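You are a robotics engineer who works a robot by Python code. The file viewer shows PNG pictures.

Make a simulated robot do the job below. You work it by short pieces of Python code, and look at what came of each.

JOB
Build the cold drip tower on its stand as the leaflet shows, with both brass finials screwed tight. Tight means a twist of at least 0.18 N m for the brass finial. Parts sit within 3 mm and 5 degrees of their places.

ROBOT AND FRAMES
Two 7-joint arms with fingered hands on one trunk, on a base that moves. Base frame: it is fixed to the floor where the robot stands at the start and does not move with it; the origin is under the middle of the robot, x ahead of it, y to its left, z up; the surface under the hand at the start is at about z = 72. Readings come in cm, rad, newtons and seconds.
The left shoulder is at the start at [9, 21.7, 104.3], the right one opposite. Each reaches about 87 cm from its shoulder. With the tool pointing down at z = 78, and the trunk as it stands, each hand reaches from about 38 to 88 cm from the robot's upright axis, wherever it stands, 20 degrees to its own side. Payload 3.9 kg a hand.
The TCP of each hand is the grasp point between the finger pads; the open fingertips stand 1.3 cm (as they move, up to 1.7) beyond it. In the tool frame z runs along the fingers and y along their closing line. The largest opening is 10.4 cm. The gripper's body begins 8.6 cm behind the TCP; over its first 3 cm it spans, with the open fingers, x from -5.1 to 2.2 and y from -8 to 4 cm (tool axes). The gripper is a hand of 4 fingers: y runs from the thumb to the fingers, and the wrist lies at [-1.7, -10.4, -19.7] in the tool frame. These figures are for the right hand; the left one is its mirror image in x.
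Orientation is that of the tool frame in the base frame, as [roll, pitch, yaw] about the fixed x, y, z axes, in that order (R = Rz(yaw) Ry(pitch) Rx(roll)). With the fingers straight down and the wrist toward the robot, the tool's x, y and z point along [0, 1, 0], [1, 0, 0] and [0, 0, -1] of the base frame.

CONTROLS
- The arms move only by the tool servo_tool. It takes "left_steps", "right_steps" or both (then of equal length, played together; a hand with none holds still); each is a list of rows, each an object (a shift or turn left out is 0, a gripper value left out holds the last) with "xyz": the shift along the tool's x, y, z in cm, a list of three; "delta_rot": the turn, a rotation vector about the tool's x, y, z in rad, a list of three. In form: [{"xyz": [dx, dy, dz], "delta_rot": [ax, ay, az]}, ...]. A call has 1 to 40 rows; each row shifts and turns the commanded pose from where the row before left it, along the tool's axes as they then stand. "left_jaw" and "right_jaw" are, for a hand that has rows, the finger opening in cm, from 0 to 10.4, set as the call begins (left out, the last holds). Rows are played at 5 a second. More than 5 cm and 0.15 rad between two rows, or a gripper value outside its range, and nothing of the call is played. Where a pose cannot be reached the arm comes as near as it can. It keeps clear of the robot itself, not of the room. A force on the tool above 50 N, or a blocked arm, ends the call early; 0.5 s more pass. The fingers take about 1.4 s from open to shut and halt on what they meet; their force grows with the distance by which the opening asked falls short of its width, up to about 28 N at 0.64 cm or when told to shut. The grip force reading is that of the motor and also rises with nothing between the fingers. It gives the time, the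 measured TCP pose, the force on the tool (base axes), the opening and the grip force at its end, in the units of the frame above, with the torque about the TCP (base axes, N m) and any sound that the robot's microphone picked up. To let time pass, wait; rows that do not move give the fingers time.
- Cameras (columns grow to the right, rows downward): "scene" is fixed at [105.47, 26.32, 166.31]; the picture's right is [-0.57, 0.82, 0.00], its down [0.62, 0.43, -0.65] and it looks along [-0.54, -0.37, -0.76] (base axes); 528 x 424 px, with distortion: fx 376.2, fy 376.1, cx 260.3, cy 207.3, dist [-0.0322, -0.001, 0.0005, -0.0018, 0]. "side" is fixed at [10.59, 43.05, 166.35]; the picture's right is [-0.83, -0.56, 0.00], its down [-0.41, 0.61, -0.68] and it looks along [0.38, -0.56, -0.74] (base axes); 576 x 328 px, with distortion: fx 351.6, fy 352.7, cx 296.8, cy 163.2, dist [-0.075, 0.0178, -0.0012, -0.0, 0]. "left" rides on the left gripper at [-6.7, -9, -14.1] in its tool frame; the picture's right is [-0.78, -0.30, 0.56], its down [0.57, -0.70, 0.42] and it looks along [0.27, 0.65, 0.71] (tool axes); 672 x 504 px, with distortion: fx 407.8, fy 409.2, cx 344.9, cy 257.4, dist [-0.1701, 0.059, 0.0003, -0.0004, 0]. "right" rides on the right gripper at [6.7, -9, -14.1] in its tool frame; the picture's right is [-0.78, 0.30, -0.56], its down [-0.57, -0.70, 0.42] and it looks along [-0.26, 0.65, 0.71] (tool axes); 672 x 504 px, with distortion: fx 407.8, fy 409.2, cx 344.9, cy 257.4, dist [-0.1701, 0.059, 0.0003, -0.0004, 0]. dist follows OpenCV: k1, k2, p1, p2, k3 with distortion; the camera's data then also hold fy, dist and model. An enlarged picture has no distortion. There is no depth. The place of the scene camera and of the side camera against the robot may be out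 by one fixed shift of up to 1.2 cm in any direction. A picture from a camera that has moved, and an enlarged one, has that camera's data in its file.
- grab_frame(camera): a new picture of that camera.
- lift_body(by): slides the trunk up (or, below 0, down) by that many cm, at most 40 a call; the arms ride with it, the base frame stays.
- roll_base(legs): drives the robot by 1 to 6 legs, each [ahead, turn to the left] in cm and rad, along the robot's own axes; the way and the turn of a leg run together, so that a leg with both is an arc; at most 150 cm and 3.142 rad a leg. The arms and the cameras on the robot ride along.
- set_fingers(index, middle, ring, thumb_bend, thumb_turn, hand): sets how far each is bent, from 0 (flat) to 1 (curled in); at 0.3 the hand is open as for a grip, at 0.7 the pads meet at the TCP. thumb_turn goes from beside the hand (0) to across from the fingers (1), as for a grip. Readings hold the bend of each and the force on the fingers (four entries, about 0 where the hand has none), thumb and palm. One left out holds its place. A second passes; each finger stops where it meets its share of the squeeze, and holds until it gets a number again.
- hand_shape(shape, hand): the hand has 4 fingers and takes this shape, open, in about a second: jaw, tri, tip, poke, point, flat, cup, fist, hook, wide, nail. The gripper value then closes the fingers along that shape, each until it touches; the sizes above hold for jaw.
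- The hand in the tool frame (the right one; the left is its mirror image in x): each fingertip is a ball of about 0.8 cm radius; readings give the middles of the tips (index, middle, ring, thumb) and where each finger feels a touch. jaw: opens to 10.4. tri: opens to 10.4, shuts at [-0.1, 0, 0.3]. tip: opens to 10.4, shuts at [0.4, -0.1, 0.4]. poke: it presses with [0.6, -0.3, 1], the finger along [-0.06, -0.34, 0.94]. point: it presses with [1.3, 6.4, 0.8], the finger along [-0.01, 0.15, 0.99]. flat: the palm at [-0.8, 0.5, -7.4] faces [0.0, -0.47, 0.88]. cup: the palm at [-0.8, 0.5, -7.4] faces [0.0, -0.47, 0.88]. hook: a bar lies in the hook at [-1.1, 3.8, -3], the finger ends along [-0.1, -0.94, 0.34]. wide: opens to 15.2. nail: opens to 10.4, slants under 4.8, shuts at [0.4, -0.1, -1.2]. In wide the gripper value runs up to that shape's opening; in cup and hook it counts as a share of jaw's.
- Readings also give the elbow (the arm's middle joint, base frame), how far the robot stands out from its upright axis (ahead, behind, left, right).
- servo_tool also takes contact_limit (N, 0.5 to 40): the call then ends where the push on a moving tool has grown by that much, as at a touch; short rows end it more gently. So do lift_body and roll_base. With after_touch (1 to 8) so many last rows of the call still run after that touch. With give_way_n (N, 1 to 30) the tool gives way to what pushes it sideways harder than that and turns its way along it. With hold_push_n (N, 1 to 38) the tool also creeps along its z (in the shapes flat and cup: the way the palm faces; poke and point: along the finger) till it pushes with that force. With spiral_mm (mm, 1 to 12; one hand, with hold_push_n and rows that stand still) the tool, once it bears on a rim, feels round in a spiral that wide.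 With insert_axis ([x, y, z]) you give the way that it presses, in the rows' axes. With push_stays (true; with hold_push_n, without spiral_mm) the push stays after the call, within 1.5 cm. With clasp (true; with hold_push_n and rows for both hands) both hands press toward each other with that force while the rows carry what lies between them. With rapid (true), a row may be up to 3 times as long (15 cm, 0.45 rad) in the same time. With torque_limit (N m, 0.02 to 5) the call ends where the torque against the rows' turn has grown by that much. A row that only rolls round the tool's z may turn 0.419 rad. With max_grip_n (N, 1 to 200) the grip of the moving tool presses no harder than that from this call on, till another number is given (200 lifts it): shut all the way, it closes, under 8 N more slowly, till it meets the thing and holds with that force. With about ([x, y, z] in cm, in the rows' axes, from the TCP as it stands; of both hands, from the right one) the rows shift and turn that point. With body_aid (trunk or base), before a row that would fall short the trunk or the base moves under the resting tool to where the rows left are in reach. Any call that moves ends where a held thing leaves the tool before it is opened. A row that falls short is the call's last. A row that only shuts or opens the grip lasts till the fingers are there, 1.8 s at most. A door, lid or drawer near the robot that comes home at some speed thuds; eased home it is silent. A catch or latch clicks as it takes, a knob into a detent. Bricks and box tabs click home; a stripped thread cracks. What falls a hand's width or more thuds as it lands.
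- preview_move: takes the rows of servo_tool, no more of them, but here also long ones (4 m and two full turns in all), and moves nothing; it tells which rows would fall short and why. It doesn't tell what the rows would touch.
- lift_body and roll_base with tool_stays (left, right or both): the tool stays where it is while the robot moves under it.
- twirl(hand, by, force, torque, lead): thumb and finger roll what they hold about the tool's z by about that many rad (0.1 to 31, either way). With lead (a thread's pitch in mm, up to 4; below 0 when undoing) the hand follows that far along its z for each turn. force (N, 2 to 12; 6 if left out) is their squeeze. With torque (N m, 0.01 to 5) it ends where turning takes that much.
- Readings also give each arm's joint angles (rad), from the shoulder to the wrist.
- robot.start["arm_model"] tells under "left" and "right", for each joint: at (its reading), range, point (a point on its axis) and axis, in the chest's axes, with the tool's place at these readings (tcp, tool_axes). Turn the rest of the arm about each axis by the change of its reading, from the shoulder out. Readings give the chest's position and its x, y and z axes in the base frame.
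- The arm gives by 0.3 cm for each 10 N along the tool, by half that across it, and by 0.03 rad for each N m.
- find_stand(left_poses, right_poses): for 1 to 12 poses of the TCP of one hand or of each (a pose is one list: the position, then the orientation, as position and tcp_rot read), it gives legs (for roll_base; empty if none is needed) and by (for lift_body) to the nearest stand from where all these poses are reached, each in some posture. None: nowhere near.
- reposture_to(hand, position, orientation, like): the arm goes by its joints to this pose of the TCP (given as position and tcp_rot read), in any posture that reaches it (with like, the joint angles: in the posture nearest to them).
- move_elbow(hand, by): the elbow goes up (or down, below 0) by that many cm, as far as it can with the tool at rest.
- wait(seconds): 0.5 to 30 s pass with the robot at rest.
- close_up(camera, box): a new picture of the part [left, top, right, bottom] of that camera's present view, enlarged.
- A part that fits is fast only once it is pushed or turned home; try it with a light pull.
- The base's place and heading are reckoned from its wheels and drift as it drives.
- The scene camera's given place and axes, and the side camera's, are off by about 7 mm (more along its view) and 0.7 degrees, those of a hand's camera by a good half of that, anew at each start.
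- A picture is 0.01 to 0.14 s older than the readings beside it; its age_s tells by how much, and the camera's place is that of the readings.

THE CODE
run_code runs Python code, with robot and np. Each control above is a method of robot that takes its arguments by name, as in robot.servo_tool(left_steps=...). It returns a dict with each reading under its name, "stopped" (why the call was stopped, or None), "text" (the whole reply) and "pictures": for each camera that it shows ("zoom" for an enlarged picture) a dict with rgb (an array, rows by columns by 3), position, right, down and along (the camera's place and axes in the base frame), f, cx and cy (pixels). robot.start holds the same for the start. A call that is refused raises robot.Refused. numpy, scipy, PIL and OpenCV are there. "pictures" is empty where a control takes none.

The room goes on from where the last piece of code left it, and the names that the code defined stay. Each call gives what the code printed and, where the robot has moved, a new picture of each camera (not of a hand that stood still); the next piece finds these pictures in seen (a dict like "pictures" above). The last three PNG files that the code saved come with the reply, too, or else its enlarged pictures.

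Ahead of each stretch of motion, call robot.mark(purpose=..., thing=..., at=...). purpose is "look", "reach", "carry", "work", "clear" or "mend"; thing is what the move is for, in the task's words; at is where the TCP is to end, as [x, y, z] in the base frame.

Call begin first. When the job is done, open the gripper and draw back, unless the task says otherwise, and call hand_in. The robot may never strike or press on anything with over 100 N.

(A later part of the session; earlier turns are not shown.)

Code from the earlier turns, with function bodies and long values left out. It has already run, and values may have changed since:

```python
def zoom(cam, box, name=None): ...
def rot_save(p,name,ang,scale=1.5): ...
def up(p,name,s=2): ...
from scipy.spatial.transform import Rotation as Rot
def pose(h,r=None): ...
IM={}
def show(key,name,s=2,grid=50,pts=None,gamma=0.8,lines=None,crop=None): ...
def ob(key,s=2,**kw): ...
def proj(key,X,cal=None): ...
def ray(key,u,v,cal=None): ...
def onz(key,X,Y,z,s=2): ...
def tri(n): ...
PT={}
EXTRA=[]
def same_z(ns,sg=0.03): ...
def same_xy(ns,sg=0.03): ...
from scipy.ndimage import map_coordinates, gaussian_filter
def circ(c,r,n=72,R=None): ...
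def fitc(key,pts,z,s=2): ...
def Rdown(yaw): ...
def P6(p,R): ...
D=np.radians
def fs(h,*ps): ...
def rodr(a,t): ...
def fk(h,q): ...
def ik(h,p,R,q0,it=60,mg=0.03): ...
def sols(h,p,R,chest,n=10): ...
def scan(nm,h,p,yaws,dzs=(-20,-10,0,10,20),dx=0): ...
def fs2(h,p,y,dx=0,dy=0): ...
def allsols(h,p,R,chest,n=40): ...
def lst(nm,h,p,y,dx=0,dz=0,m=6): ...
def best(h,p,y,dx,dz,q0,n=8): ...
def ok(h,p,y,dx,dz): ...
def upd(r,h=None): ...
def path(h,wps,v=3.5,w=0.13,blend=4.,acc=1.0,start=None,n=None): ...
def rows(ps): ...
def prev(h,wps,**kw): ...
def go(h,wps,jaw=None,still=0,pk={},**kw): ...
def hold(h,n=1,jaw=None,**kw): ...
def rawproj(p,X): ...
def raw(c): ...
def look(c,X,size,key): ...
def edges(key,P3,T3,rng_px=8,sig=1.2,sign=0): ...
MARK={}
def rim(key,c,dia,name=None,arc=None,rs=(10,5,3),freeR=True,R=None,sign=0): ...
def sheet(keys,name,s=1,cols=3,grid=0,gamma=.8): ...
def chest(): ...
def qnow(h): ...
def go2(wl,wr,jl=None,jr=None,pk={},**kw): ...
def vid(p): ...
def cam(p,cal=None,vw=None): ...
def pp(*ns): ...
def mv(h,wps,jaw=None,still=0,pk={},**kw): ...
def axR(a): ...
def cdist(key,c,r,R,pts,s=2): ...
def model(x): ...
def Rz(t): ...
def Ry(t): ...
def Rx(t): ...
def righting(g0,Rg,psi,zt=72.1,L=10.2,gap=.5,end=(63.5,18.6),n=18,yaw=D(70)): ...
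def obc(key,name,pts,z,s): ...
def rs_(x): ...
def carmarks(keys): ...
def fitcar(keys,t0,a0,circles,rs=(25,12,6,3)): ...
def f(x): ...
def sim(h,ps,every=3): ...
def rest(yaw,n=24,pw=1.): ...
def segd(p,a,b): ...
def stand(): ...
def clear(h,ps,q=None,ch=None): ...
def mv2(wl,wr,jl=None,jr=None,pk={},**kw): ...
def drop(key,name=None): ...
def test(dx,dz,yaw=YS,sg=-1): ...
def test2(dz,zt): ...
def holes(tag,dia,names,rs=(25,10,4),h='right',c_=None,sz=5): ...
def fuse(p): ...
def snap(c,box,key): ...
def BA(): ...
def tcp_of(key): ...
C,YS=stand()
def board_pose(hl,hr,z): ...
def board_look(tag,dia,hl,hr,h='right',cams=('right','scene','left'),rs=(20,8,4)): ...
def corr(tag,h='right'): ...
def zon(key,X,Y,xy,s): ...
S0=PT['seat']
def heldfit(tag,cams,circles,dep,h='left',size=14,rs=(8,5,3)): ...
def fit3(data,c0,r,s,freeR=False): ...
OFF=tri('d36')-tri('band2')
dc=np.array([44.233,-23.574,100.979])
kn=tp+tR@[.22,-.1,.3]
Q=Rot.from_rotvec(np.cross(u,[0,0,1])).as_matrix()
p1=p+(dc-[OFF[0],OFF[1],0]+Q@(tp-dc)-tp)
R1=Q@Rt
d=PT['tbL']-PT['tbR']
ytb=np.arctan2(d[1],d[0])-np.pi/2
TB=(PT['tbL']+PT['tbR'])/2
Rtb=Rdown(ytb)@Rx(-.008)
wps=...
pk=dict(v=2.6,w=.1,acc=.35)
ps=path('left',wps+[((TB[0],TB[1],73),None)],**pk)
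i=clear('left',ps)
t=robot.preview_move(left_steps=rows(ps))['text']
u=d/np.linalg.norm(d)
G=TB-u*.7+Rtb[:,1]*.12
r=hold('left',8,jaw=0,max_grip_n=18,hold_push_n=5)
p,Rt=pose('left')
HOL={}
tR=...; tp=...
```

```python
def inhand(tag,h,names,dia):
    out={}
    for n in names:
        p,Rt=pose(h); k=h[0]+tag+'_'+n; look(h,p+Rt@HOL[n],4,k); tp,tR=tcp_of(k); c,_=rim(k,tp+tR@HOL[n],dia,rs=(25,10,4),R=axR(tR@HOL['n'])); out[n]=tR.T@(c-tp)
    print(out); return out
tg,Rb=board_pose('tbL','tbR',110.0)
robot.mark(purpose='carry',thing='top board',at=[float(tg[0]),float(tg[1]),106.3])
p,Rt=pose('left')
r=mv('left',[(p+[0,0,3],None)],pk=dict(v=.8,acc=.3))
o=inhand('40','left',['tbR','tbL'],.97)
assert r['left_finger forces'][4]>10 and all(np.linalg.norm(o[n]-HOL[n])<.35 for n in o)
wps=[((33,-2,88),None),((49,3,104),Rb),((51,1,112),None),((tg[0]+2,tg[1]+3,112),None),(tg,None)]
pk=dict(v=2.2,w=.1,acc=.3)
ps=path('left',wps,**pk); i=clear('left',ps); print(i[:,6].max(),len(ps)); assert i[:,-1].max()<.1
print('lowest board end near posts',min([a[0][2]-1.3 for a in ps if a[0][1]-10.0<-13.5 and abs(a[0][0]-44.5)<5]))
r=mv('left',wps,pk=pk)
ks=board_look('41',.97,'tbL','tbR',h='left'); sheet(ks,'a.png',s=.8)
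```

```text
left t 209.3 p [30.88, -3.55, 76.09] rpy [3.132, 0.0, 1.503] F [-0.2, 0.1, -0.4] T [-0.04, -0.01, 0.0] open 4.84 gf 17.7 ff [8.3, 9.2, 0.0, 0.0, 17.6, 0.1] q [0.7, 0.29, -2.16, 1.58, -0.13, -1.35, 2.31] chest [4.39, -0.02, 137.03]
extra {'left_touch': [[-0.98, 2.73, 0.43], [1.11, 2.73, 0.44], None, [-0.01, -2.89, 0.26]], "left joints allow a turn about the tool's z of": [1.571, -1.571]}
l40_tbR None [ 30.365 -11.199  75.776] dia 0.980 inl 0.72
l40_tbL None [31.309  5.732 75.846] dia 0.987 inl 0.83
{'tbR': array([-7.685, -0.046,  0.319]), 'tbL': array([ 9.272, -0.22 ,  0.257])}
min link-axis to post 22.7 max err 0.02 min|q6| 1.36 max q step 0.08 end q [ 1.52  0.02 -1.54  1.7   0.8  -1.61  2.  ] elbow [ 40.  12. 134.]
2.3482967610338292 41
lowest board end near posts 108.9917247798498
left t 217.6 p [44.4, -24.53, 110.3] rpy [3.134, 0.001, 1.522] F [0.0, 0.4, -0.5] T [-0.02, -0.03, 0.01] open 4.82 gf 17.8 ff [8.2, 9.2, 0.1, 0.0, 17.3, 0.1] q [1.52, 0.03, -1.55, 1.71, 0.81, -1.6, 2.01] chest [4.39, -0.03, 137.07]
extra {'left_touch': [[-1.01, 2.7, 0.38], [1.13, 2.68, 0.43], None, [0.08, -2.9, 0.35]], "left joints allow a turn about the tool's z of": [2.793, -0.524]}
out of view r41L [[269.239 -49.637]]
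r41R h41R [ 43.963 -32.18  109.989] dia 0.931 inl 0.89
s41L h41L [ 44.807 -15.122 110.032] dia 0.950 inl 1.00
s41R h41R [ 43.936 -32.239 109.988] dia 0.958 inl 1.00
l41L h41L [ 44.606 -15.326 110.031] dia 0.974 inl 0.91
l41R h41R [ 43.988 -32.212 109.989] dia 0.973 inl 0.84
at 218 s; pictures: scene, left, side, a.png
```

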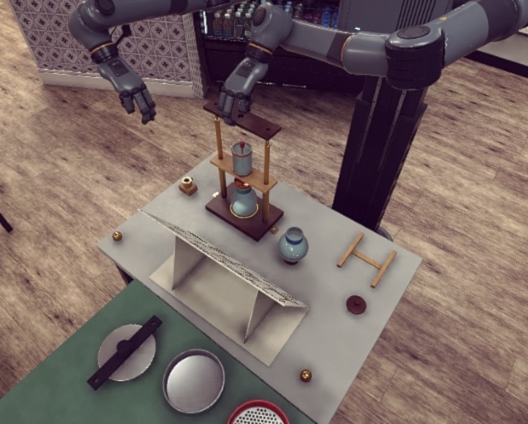

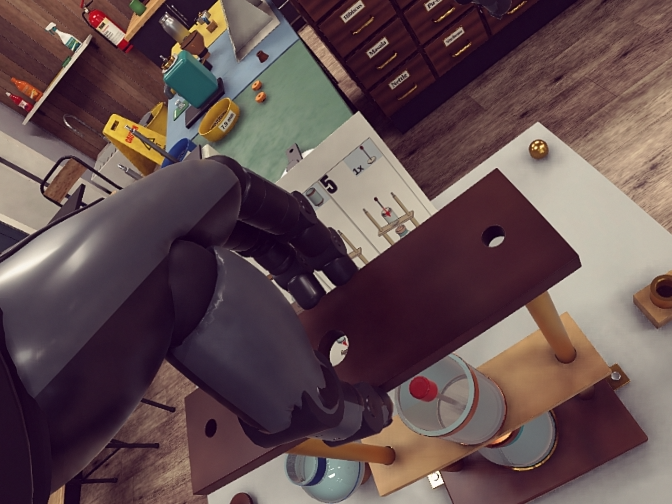

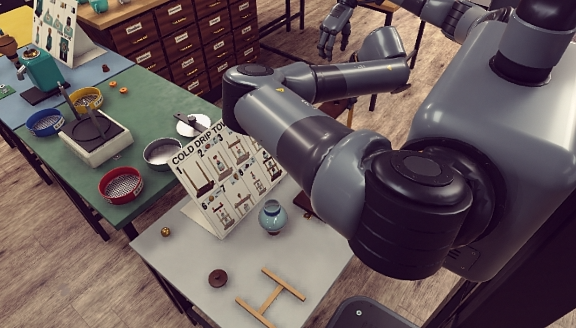

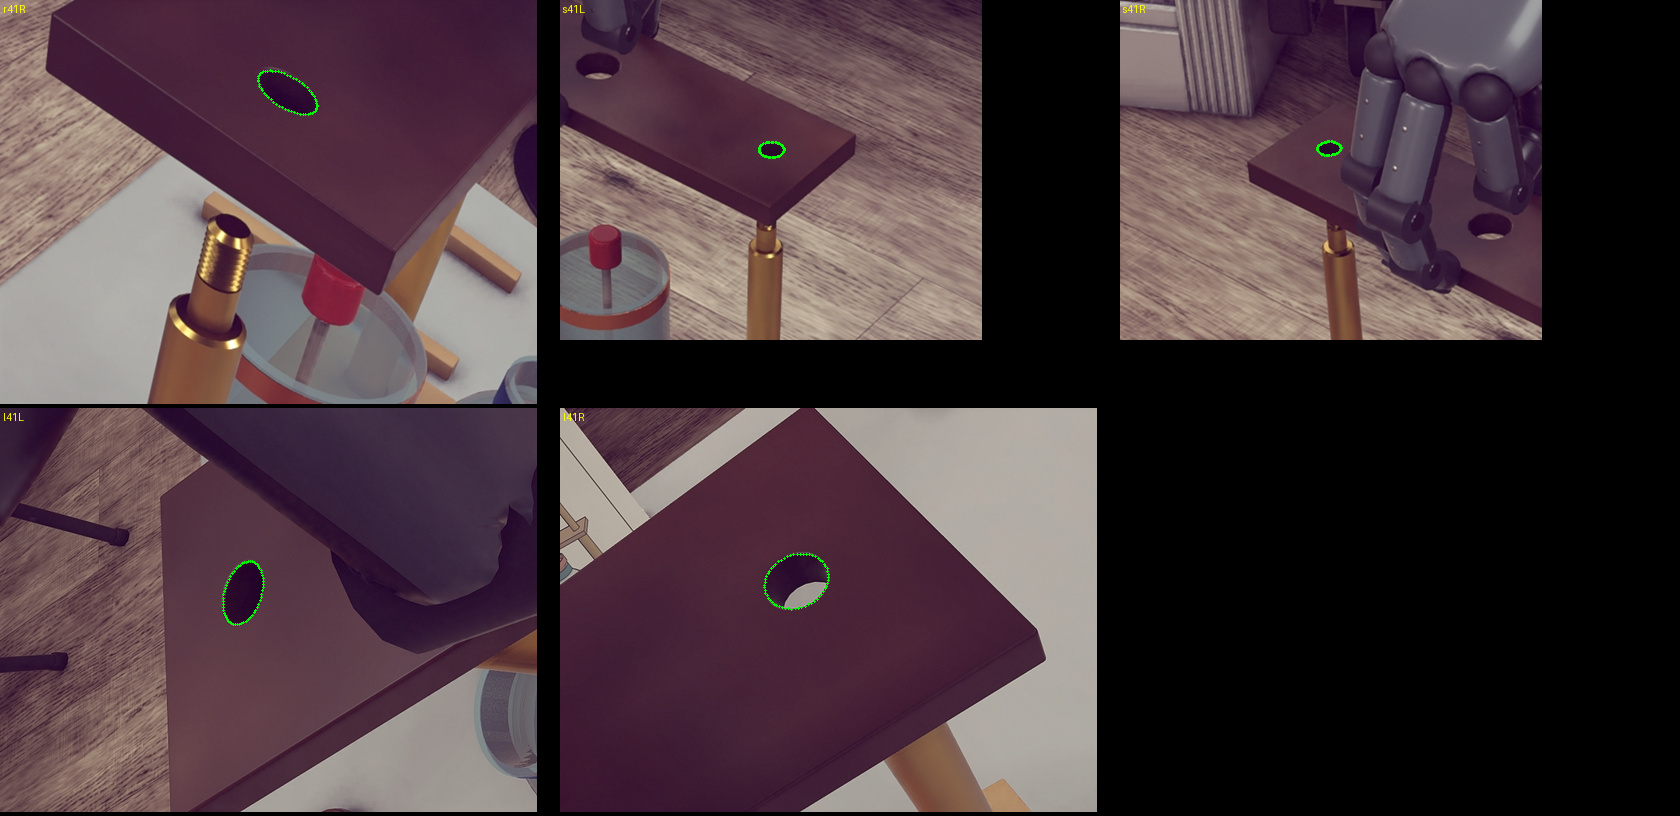

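```python
ob('r41R',s=.8,studR=(230,224.5)); PT['fiTop2']=np.array([44.2,-23.95,101.45])
ob('s38',s=.75,fiTop2=(198,474-382)); ob('r38',s=.75,fiTop2=(811-525,513-382),studR=(744-525,489-382)); ob('d38',s=.75,fiTop2=(1271-1050,454-382)); ob('s41L',s=.8,fiTop2=(605-560,233))
PT['fiTop2']=tri('fiTop2'); print(PT['fiTop2'])
look('left',PT['fiTop2'],3,'l41_k'); rim('l41_k',PT['fiTop2'],1.2,'fiTop2',rs=(20,8,4))
look('left',PT['scrL'],3,'l41_s'); rim('l41_s',PT['scrL'],.9,'scrL',rs=(15,6,3),freeR=False)
look('right',PT['scrR'],3,'r41_s'); rim('r41_s',PT['scrR'],.9,'scrR',rs=(15,6,3),freeR=False)
EXTRA.append(lambda P:[(np.linalg.norm(P['h41L']-P['h41R'])-np.linalg.norm(P['studL']-P['studR']))/.02])
BA(); print('L off',PT['h41L']-PT['studL'],'R off',PT['h41R']-PT['studR']); sheet(['l41_k','l41_s','r41_s'],'a.png',s=.6)
```

```text
[ 44.024 -23.932 101.209]
l41_k fiTop2 [ 44.057 -23.867 101.209] dia 1.380 inl 0.56
l41_s scrL [ 44.668 -11.748  72.692] dia 0.900 inl 0.47
r41_s scrR [ 43.542 -36.129  72.643] dia 0.900 inl 0.90
rms 0.67 [('s_board', 'glTop', [0.1, -3.0]), ('l0_car', 'lidTop', [3.7, -0.0]), ('l0_car', 'lfBL', [-2.9, 1.1]), ('d_lf', 'lfTR', [-3.4, 0.5])]
left [ 0.151  0.148 -0.246] [-0.093 -0.039  0.088]
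right [ 0.122 -0.062 -0.072] [-0.292  0.129  0.26 ]
L off [0.176 0.241 2.686] R off [0.266 0.234 2.816]
at 218 s; pictures: a.png
```

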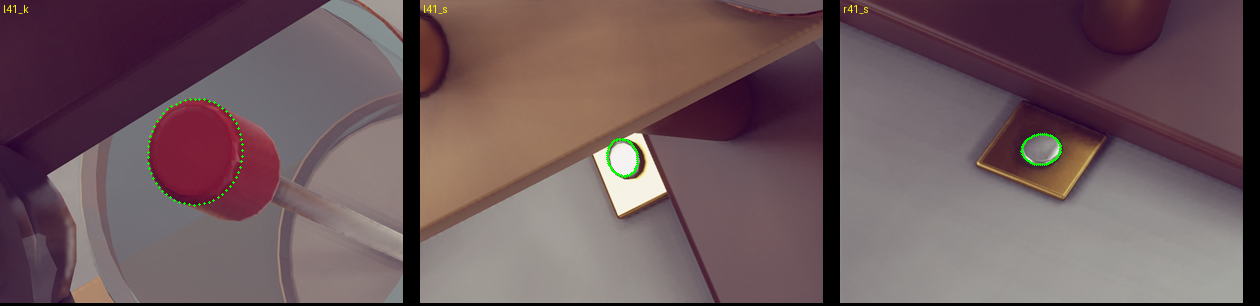

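```python
tp,tR=tcp_of('l41R'); HOL['tbL']=tR.T@(PT['h41L']-tp); HOL['tbR']=tR.T@(PT['h41R']-tp); print(HOL)
p1,R1,zt=corr('41','left')
r=go('left',[(p1-[0,0,zt-108.7],R1)],pk=dict(v=.3,w=.012,acc=.3),contact_limit=2.0)
ks=board_look('42',.97,'tbL','tbR',h='left',rs=(12,6,3))
look('left',PT['fiTop2'],3,'l42_k'); rim('l42_k',PT['fiTop2'],1.38,'fiTop2',rs=(15,8,4))
look('left',PT['scrL'],3,'l42_s'); rim('l42_s',PT['scrL'],.9,'scrL',rs=(12,6,3),freeR=False)
look('right',PT['scrR'],3,'r42_s'); rim('r42_s',PT['scrR'],.9,'scrR',rs=(12,6,3),freeR=False)
MARK['r42R'].append(proj('r42R',circ(PT['shR']-[0,0,.15],.7,36))); rim('r42R',PT['shR']-[0,0,.15],1.4,rs=(5,3),freeR=False)
EXTRA.append(lambda P:[(np.linalg.norm(P['h42L']-P['h42R'])-np.linalg.norm(P['studL']-P['studR']))/.02])
BA(); print('L off',PT['h42L']-PT['studL'],'R off',PT['h42R']-PT['studR']); sheet(ks+['l42_k'],'a.png',s=.7)
```

```text
{'tbR': array([-7.678, -0.041,  0.274]), 'tbL': array([ 9.323, -0.171,  0.343]), 'n': array([-0.002,  0.006, -1.   ])}
turn [ 0.005 -0.    -0.005] shift [-0.221 -0.238  0.   ] z 109.97864001201422
left t 219.2 p [44.16, -24.67, 109.02] rpy [3.134, 0.003, 1.522] F [0.1, 0.8, -0.6] T [-0.01, -0.01, 0.0] open 4.82 gf 17.9 ff [8.3, 9.0, 0.0, 0.0, 17.2, 0.1] q [1.51, 0.01, -1.57, 1.69, 0.79, -1.59, 2.02] chest [4.39, -0.03, 137.07]
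extra {'left_touch': [[-1.01, 2.68, 0.41], [1.09, 2.75, 0.35], None, [0.07, -2.93, 0.31]], "left joints allow a turn about the tool's z of": [1.571, -0.524]}
out of view r42L [[259.149 -36.519]]
r42R h42R [ 43.891 -32.503 108.769] dia 0.931 inl 0.93
s42L h42L [ 44.625 -15.405 108.648] dia 0.950 inl 1.00
s42R h42R [ 43.907 -32.403 108.769] dia 0.962 inl 1.00
l42L h42L [ 44.551 -15.462 108.648] dia 0.979 inl 0.90
l42R h42R [ 43.841 -32.427 108.769] dia 0.968 inl 0.88
l42_k fiTop2 [ 44.059 -23.877 101.278] dia 1.379 inl 0.47
l42_s scrL [ 44.7   -11.761  72.675] dia 0.900 inl 0.43
r42_s scrR [ 43.554 -36.124  72.633] dia 0.900 inl 0.89
r42R None [ 43.738 -32.399 104.853] dia 1.400 inl 0.78
rms 0.66 [('s_board', 'glTop', [0.1, -3.1]), ('l0_car', 'lidTop', [3.7, -0.1]), ('l0_car', 'lfBL', [-2.9, 1.1]), ('d_lf', 'lfTR', [-3.5, 0.5])]
left [ 0.152  0.148 -0.241] [-0.089 -0.037  0.093]
right [ 0.116 -0.065 -0.077] [-0.3    0.141  0.259]
L off [0.045 0.01  1.372] R off [0.118 0.002 1.533]
at 219 s; pictures: scene, left, side, a.png
```

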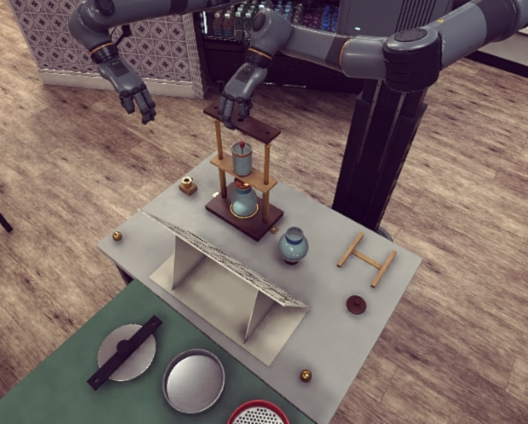

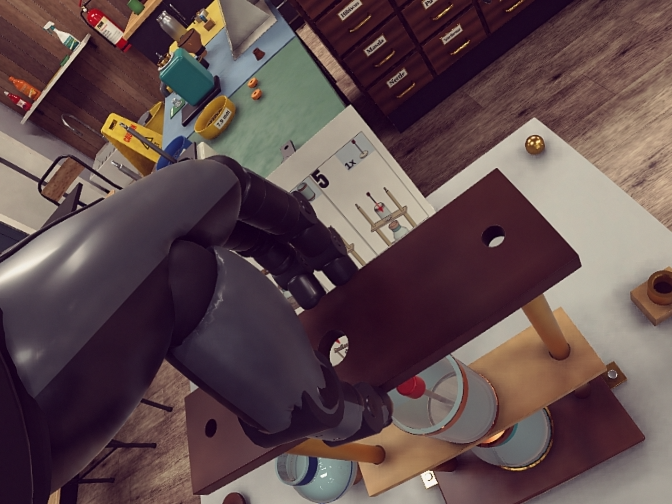

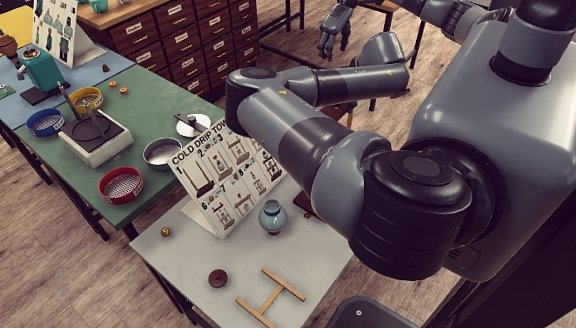

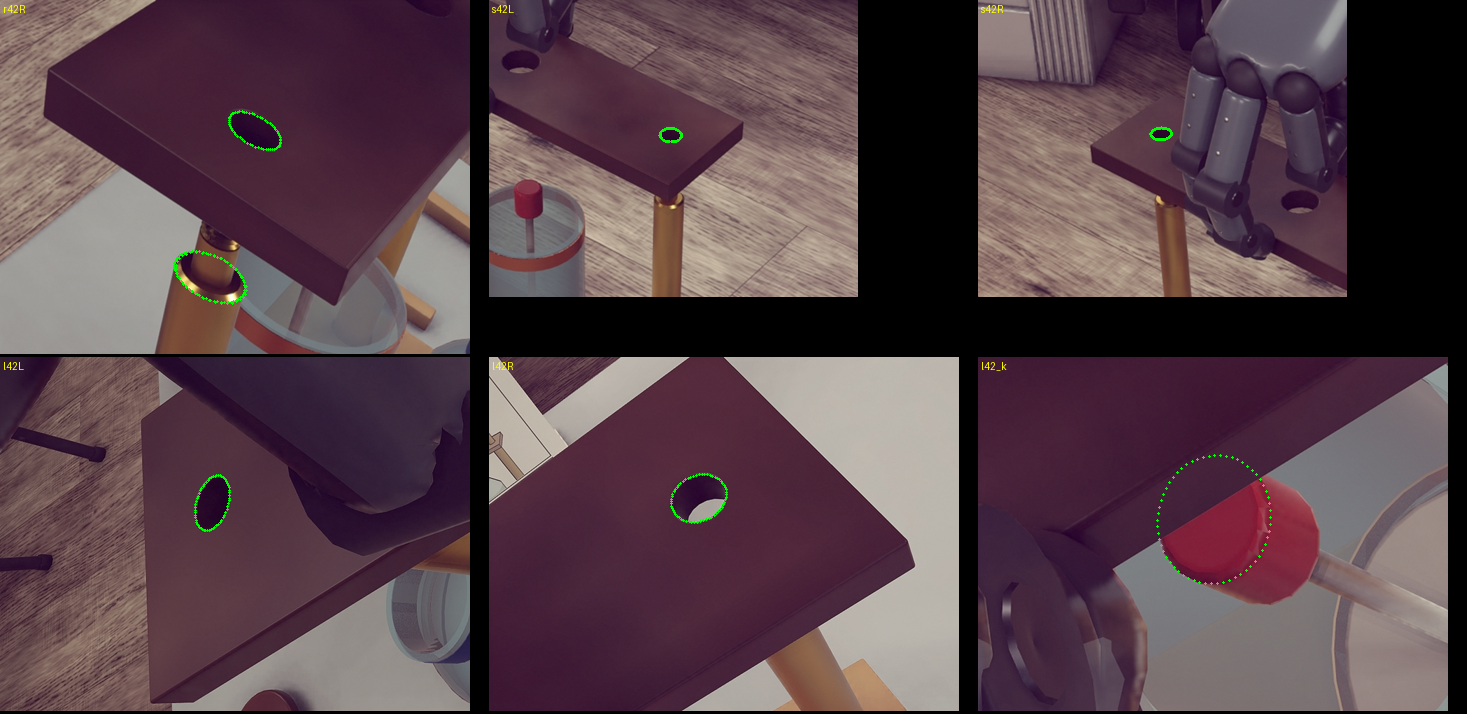

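```python
p1,R1,zt=corr('42','left')
r=go('left',[(p1-[0,0,.2],R1),(p1-[0,0,zt-105.6],R1)],pk=dict(v=.2,w=.012,acc=.2,blend=.1),contact_limit=3.0)
p,Rt=pose('left'); print(p+Rt@HOL['tbL'],p+Rt@HOL['tbR'],PT['shL'])
ks=[]
for c_,n in[('right','studR'),('scene','studR'),('scene','studL'),('left','studL'),('left','studR')]:
    k=c_[0]+'43'+n; look(c_,PT[n]-[0,0,1.5],6,k); MARK[k]=[proj(k,circ(np.r_[PT[n][:2],106.0],.48,24))]; ks.append(k)
sheet(ks,'a.png',s=.75)
```

```text
turn [ 0.007 -0.    -0.004] shift [-0.081 -0.006  0.   ] z 108.67937022969386
left t 223.0 p [44.24, -24.65, 106.28] rpy [3.135, -0.01, 1.514] F [-0.4, 1.7, 0.1] T [-0.02, 0.02, 0.02] open 4.82 gf 18.3 ff [8.3, 8.9, 0.1, 0.0, 17.7, 0.0] q [1.48, -0.02, -1.62, 1.64, 0.76, -1.55, 2.02] chest [4.37, 0.01, 137.07]
STOPPED: stopped in row 16 (left hand): the force on the tool changed by as much as was asked; the commanded pose now lies on the row's line, as far along as the tool got
extra {'left_touch': [[-0.99, 2.66, 0.43], [1.13, 2.7, 0.39], None, [0.05, -2.82, 0.22]], "left joints allow a turn about the tool's z of": [1.396, -0.524], 'stopped in row 16 (left hand)': "the force on the tool changed by as much as was asked; the commanded pose now lies on the row's line, as far along as the tool got"}
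[ 44.601 -15.329 106.029] [ 43.765 -32.311 105.929] [ 44.55  -15.445 105.014]
at 223 s; pictures: scene, left, side, a.png
```

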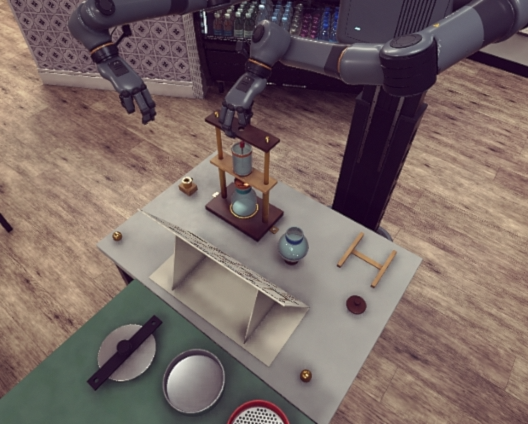

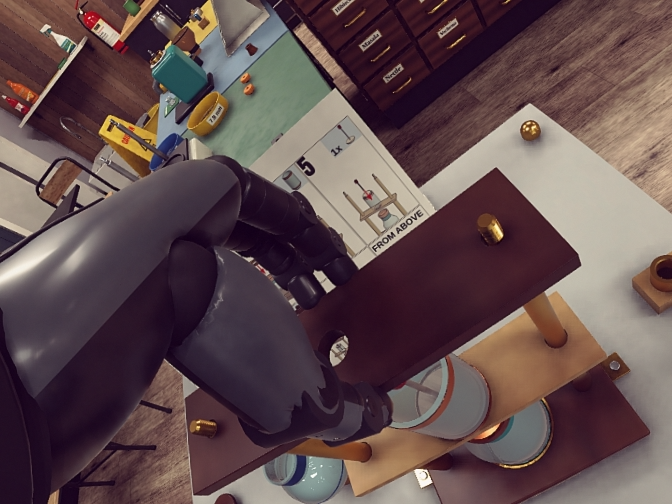

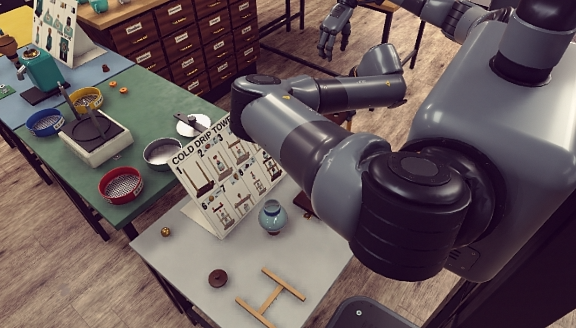

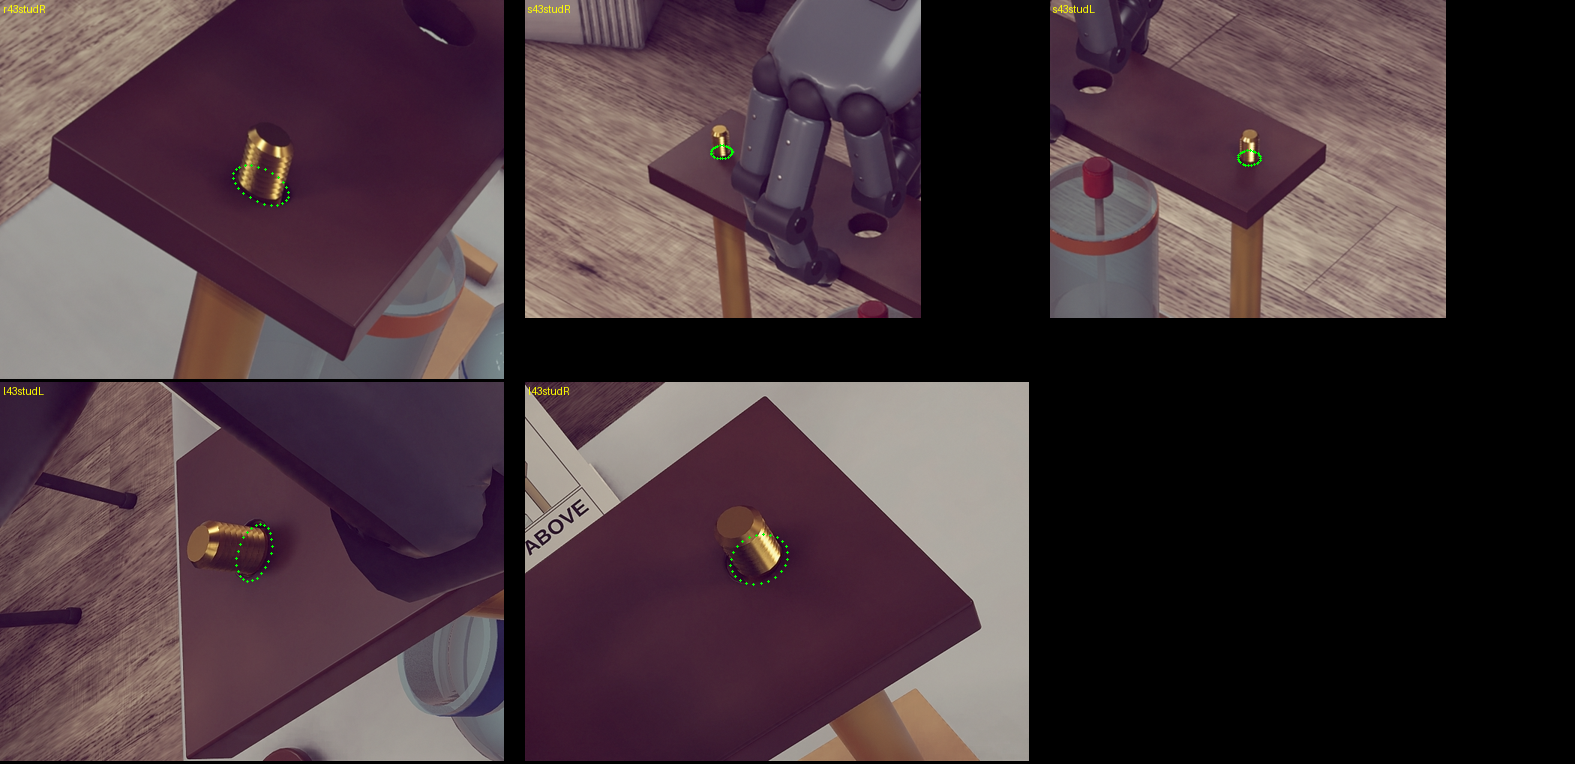

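```python
ob('l43studL',s=.75,studL=(198,545-382)); ob('l43studR',s=.75,studR=(735-525,524-382)); ob('r43studR',s=.75,studR=(270,137))
k='l19_studL'; print(IM[k]['f'])
for k,n in[('r25_studR','studR'),('l19_studL','studL')]:
    Cc,_=cam(IM[k]); v=Cc-PT[n]; v[2]=0; v/=np.linalg.norm(v); best_=None
    for ang in np.radians(np.arange(-70,71,10)):
        z=np.linspace(-1.15,-.2,190); X=PT[n]+Rz(ang)@v*.4+np.c_[0*z,0*z,z]; uv=proj(k,X); g=map_coordinates(IM[k]['rgb'].astype(float).sum(2),[uv[:,1],uv[:,0]],order=1); g-=gaussian_filter(g,20)
        P_=np.linspace(.08,.3,220); A=[abs((g*np.exp(2j*np.pi*z/q)).sum()) for q in P_]
        if best_ is None or max(A)>best_[0]: best_=(max(A),P_[np.argmax(A)])
    print(k,'pitch cm',best_)
FL,FR=PT['finL'],PT['finR']; print(FL,FR)
p,Rt=pose('left')
wl=[((45,-23,112),Rdown(D(-5))),((58,2,113),Rdown(D(-20))),((FL[0]-1,FL[1],111),Rdown(D(-25)))]
wr=[((66,-48,111),Rdown(D(25))),((FR[0]-1,FR[1],111),Rdown(D(-25)))]
i=clear('left',path('left',wl,v=2.6)); ql=i[-1,3:10]; i=clear('right',path('right',wr,v=2.6)); qr=i[-1,3:10]
ch=chest()-[0,0,30]
clear('left',path('left',[((FL[0],FL[1],73.2),None)],start=(wl[-1][0]-np.array([0,0,30]),wl[-1][1]),v=2),q=ql,ch=ch)
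clear('right',path('right',[((FR[0],FR[1],73.2),None)],start=(wr[-1][0]-np.array([0,0,30]),wr[-1][1]),v=2),q=qr,ch=ch);
```

```text
2659.4
r25_studR pitch cm (np.float64(5879.293583036629), np.float64(0.12821917808219177))
l19_studL pitch cm (np.float64(9321.409568229816), np.float64(0.12420091324200913))
[77.297 18.9   73.152] [ 75.184 -49.455  73.119]
min link-axis to post 20.3 max err 0.02 min|q6| 0.64 max q step 0.13 end q [ 1.39  1.02 -1.56  1.47  1.41 -0.64  0.43] elbow [ 37.  39. 140.]
min link-axis to post 21.4 max err 0.01 min|q6| 1.03 max q step 0.16 end q [ 0.68  1.   -0.48  1.24  0.74 -1.12  0.67] elbow [ 29. -44. 127.]
min link-axis to post 40.7 max err 0.01 min|q6| 0.52 max q step 0.04 end q [ 1.29  0.89 -1.6   1.3   1.37 -0.52  0.41] elbow [ 38.  37. 106.]
min link-axis to post 10.3 max err 0.01 min|q6| 0.95 max q step 0.05 end q [ 0.68  0.88 -0.56  1.05  0.69 -0.95  0.67] elbow [ 30. -41.  95.]
at 223 s; pictures: none, as the robot has not moved
```

```python
robot.mark(purpose='clear',thing='top board',at=[45.0,-23.0,112.0])
r=hold('left',3,jaw=7.2)
robot.mark(purpose='reach',thing='brass finials',at=[float(FL[0]),float(FL[1]),73.3])
p,Rt=pose('left')
wl=[(p+[0,0,4],None)]+[((46,-21,112.5),Rdown(D(-5)))]+wl[1:]
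r=mv2(wl,wr,jl=7.2,jr=6.0,pk=dict(v=2.6,w=.1,acc=.35))
r=upd(robot.hand_shape(shape='tip',hand='left'),'left'); print(r['left_fingertips'])
r=upd(robot.hand_shape(shape='tip',hand='right'),'right'); print(r['right_fingertips'])
r=upd(robot.lift_body(by=-30))
ks=[]
for c_,n in[('left','finL'),('right','finR')]:
    k=c_[0]+'44'; look(c_,PT[n],5,k); MARK[k]=[proj(k,circ(np.r_[PT[n][:2],z],1.43,36)) for z in(72.4,73.4)]; ks.append(k)
look('scene',np.r_[C[:2],104],24,'s44'); sheet(ks,'a.png',s=1.3); sheet(['s44'],'b.png',s=1.2)
```

```text
left t 224.6 p [44.26, -24.69, 106.25] rpy [3.135, -0.01, 1.514] F [0.2, 0.4, 0.9] T [-0.02, -0.03, 0.0] open 7.16 gf 0.0 ff [0.0, 0.0, 0.0, 0.1, 0.0, 0.1] q [1.48, -0.02, -1.62, 1.64, 0.76, -1.55, 2.02] chest [4.39, -0.01, 137.07]
extra {'left_mean force': [-0.13, 0.17, 0.38], 'right_mean force': [0.12, -0.11, 0.05], "left joints allow a turn about the tool's z of": [1.396, -0.524]}
left t 230.9 p [76.28, 18.94, 111.07] rpy [-3.14, -0.002, 1.132] F [-0.3, -0.4, 0.8] T [0.0, -0.01, -0.01] open 7.16 gf 0.0 ff [0.0, 0.1, 0.1, 0.0, 0.1, 0.0] q [1.35, 1.02, -1.52, 1.47, 1.38, -0.65, 0.43] chest [4.49, 0.04, 137.56]
right t 230.9 p [74.35, -49.65, 111.02] rpy [3.139, -0.002, 1.133] F [0.2, 0.4, -0.3] T [-0.01, 0.01, 0.0] open 5.88 gf 0.2 ff [0.0, 0.1, 0.0, 0.0, 0.0, 0.0] q [0.66, 0.98, -0.46, 1.24, 0.72, -1.12, 0.66] chest [4.49, 0.04, 137.56]
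extra {"left joints allow a turn about the tool's z of": [0.873, -2.094], "right joints allow a turn about the tool's z of": [1.222, -1.047]}
left t 231.8 p [76.21, 18.79, 111.06] rpy [-3.14, -0.004, 1.134] F [0.4, 0.4, -0.2] T [0.03, -0.02, 0.01] open 9.6 gf 0.0 ff [0.0, 0.1, 0.0, 0.0, 0.0, 0.1] q [1.35, 1.02, -1.52, 1.48, 1.37, -0.65, 0.43] chest [4.47, 0.03, 137.56]
[[-1.25, 5.85, 0.29], [1.08, -0.27, -4.45], [2.99, -0.74, -5.37], [-0.02, -6.02, 0.13]]
right t 232.7 p [74.32, -49.66, 111.01] rpy [3.139, -0.002, 1.135] F [-0.5, -0.6, 0.2] T [0.0, 0.01, -0.02] open 9.91 gf 0.1 ff [0.1, 0.0, 0.1, 0.0, 0.0, 0.1] q [0.66, 0.98, -0.45, 1.24, 0.72, -1.12, 0.66] chest [4.48, 0.04, 137.56]
[[1.2, 5.66, 0.31], [-1.1, -0.32, -4.1], [-2.91, -0.71, -5.36], [0.01, -5.9, 0.11]]
left t 237.1 p [76.19, 18.97, 81.19] rpy [-3.14, -0.004, 1.134] F [0.4, -0.2, 0.5] T [0.01, -0.03, -0.03] open 9.6 gf 0.1 ff [0.0, 0.0, 0.0, 0.0, 0.1, 0.0] q [1.34, 1.02, -1.51, 1.47, 1.36, -0.66, 0.43] chest [4.52, -0.01, 107.84]
right t 237.1 p [74.17, -49.7, 81.19] rpy [3.138, -0.002, 1.135] F [0.5, -0.1, 0.0] T [0.01, 0.0, 0.0] open 9.9 gf 0.0 ff [0.0, 0.0, 0.0, 0.0, 0.0, 0.0] q [0.66, 0.98, -0.45, 1.24, 0.72, -1.11, 0.66] chest [4.52, -0.01, 107.84]
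at 237 s; pictures: scene, right, left, side, a.png, b.png
```

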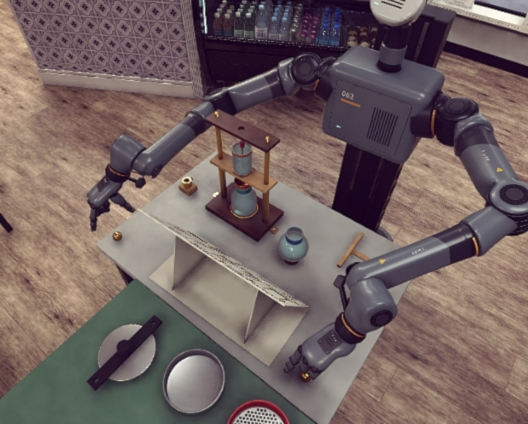

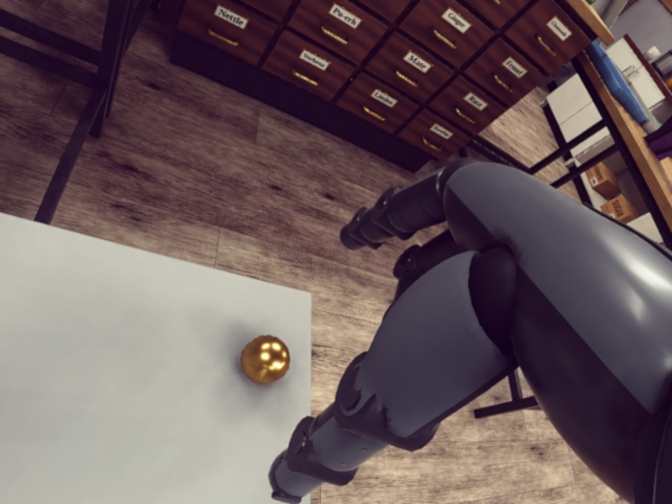

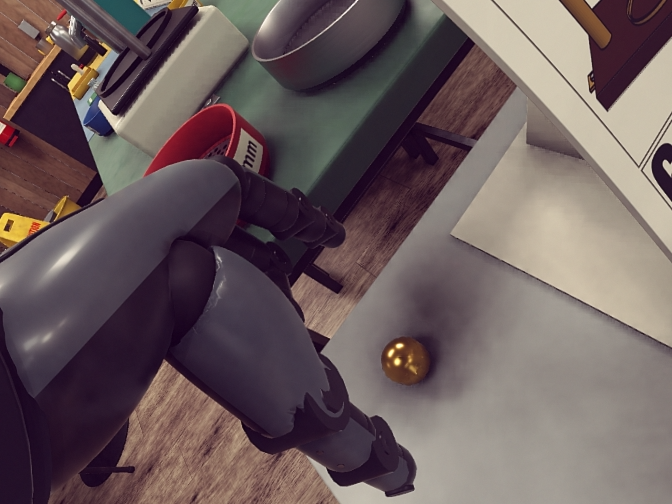

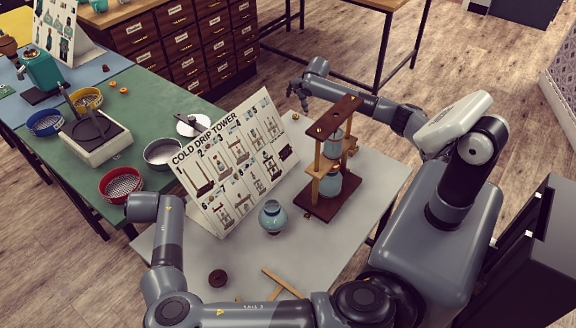

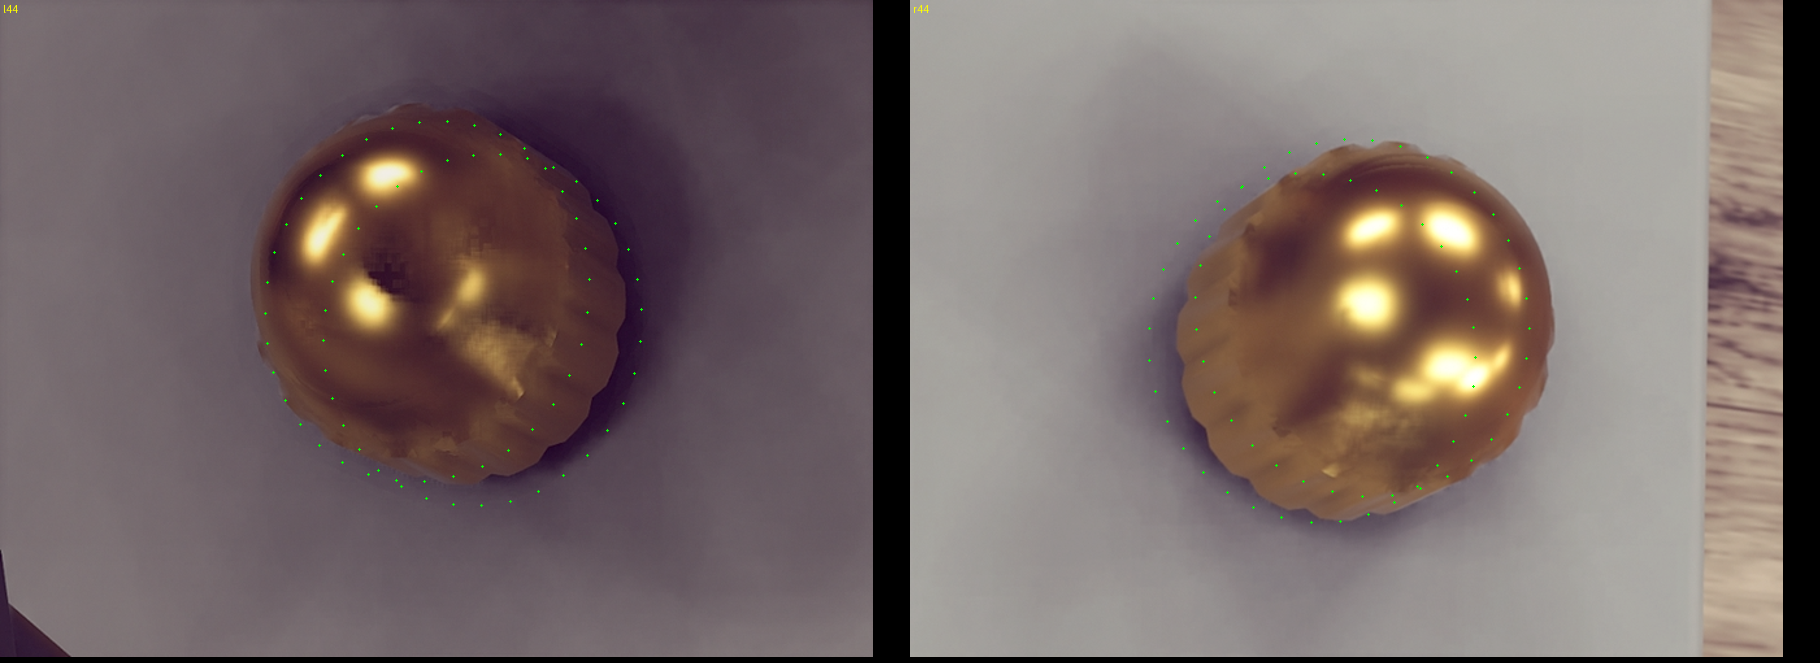

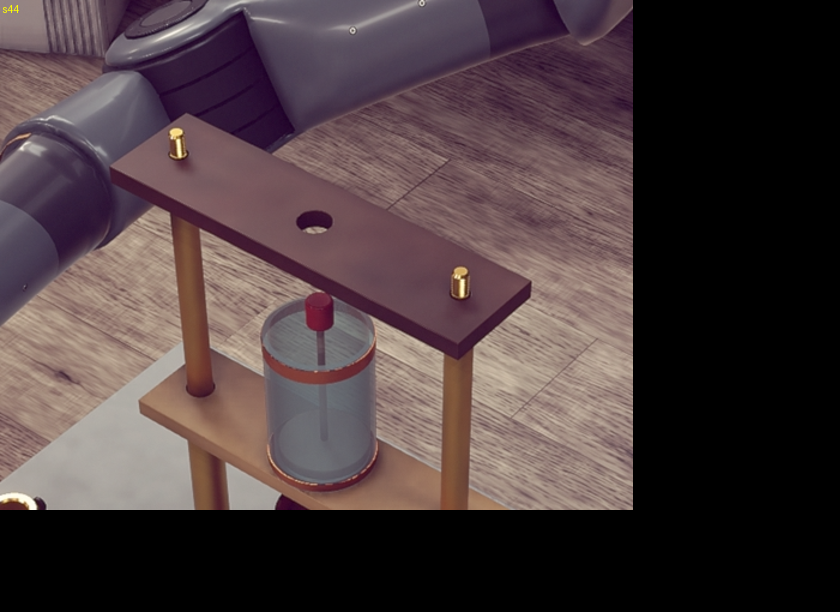

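```python
ob('l44',s=1.3,finL=(438,293.5)); ob('r44',s=1.3,finR=(1365.5-910,331)); BA(); pp('finL','finR'); FL,FR=PT['finL'],PT['finR']
RF=Rdown(D(-25)); W={}
for h,F,sx in[('left',FL,-1),('right',FR,1)]:
    tp,tR=tcp_of(h[0]+'44'); p,Rt=pose(h); print(h,tp-p)
    t=np.r_[F[:2],73.05]-RF@[sx*.47,-.05,.4]-(tp-p); W[h]=[(t+[0,0,3],RF),(t,None)]
r=mv2(W['left'],W['right'],jl=4.6,jr=4.6,pk=dict(v=.5,acc=.3,blend=1.5),contact_limit=2.5)
print(r['left_fingertips'],r['right_fingertips'])
for h,F in[('left',FL),('right',FR)]:
    k=h[0]+'45'; look(h,F,7,k); tp,tR=tcp_of(k); MARK[k]=[proj(k,circ(np.r_[F[:2],z],1.43,36)) for z in(72.55,73.55)]; print(h,tR.T@(F-tp))
sheet(['l45','r45'],'a.png',s=1.1)
```

```text
rms 0.66 [('s_board', 'glTop', [0.1, -3.1]), ('l0_car', 'lidTop', [3.7, -0.1]), ('l0_car', 'lfBL', [-3.0, 1.1]), ('d_lf', 'lfTR', [-3.6, 0.6]), ('r19_glTop', 'lidTop', [3.1, 0.2])]
left [ 0.153  0.168 -0.244] [-0.058 -0.024  0.124]
right [ 0.091 -0.077 -0.086] [-0.325  0.162  0.285]
finL [77.317 18.877 73.139]
finR [ 75.15  -49.477  73.121]
left [-0.005 -0.073  0.007]
right [ 0.021  0.084 -0.032]
left t 243.5 p [77.51, 19.09, 73.35] rpy [3.136, 0.002, 1.133] F [-0.3, -0.4, 0.2] T [-0.04, -0.01, -0.01] open 4.45 gf 0.2 ff [0.1, 0.0, 0.1, 0.1, 0.0, 0.0] q [1.23, 0.87, -1.52, 1.27, 1.34, -0.55, 0.36] chest [4.49, 0.0, 107.84]
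right t 243.5 p [74.99, -49.93, 73.33] rpy [-3.14, 0.005, 1.136] F [0.3, -0.3, 0.6] T [-0.01, -0.02, 0.0] open 4.52 gf 0.1 ff [0.4, 0.0, 0.1, 0.1, 0.1, 0.0] q [0.66, 0.86, -0.52, 1.04, 0.66, -0.95, 0.64] chest [4.49, 0.0, 107.84]
extra {'right_touch': [[1.46, 3.13, 1.29], None, None, None], "left joints allow a turn about the tool's z of": [0.0, -1.745], "right joints allow a turn about the tool's z of": [1.047, -0.698]}
[[-0.89, 2.92, 0.49], [1.16, -0.36, -4.59], [2.99, -0.74, -5.37], [-0.01, -3.13, 0.29]] [[0.87, 2.95, 0.34], [-1.15, -0.43, -4.53], [-2.91, -0.71, -5.36], [0.02, -3.18, 0.35]]
left [-0.349 -0.102  0.342]
right [ 0.406 -0.041  0.183]
at 244 s; pictures: scene, right, left, side, a.png
```

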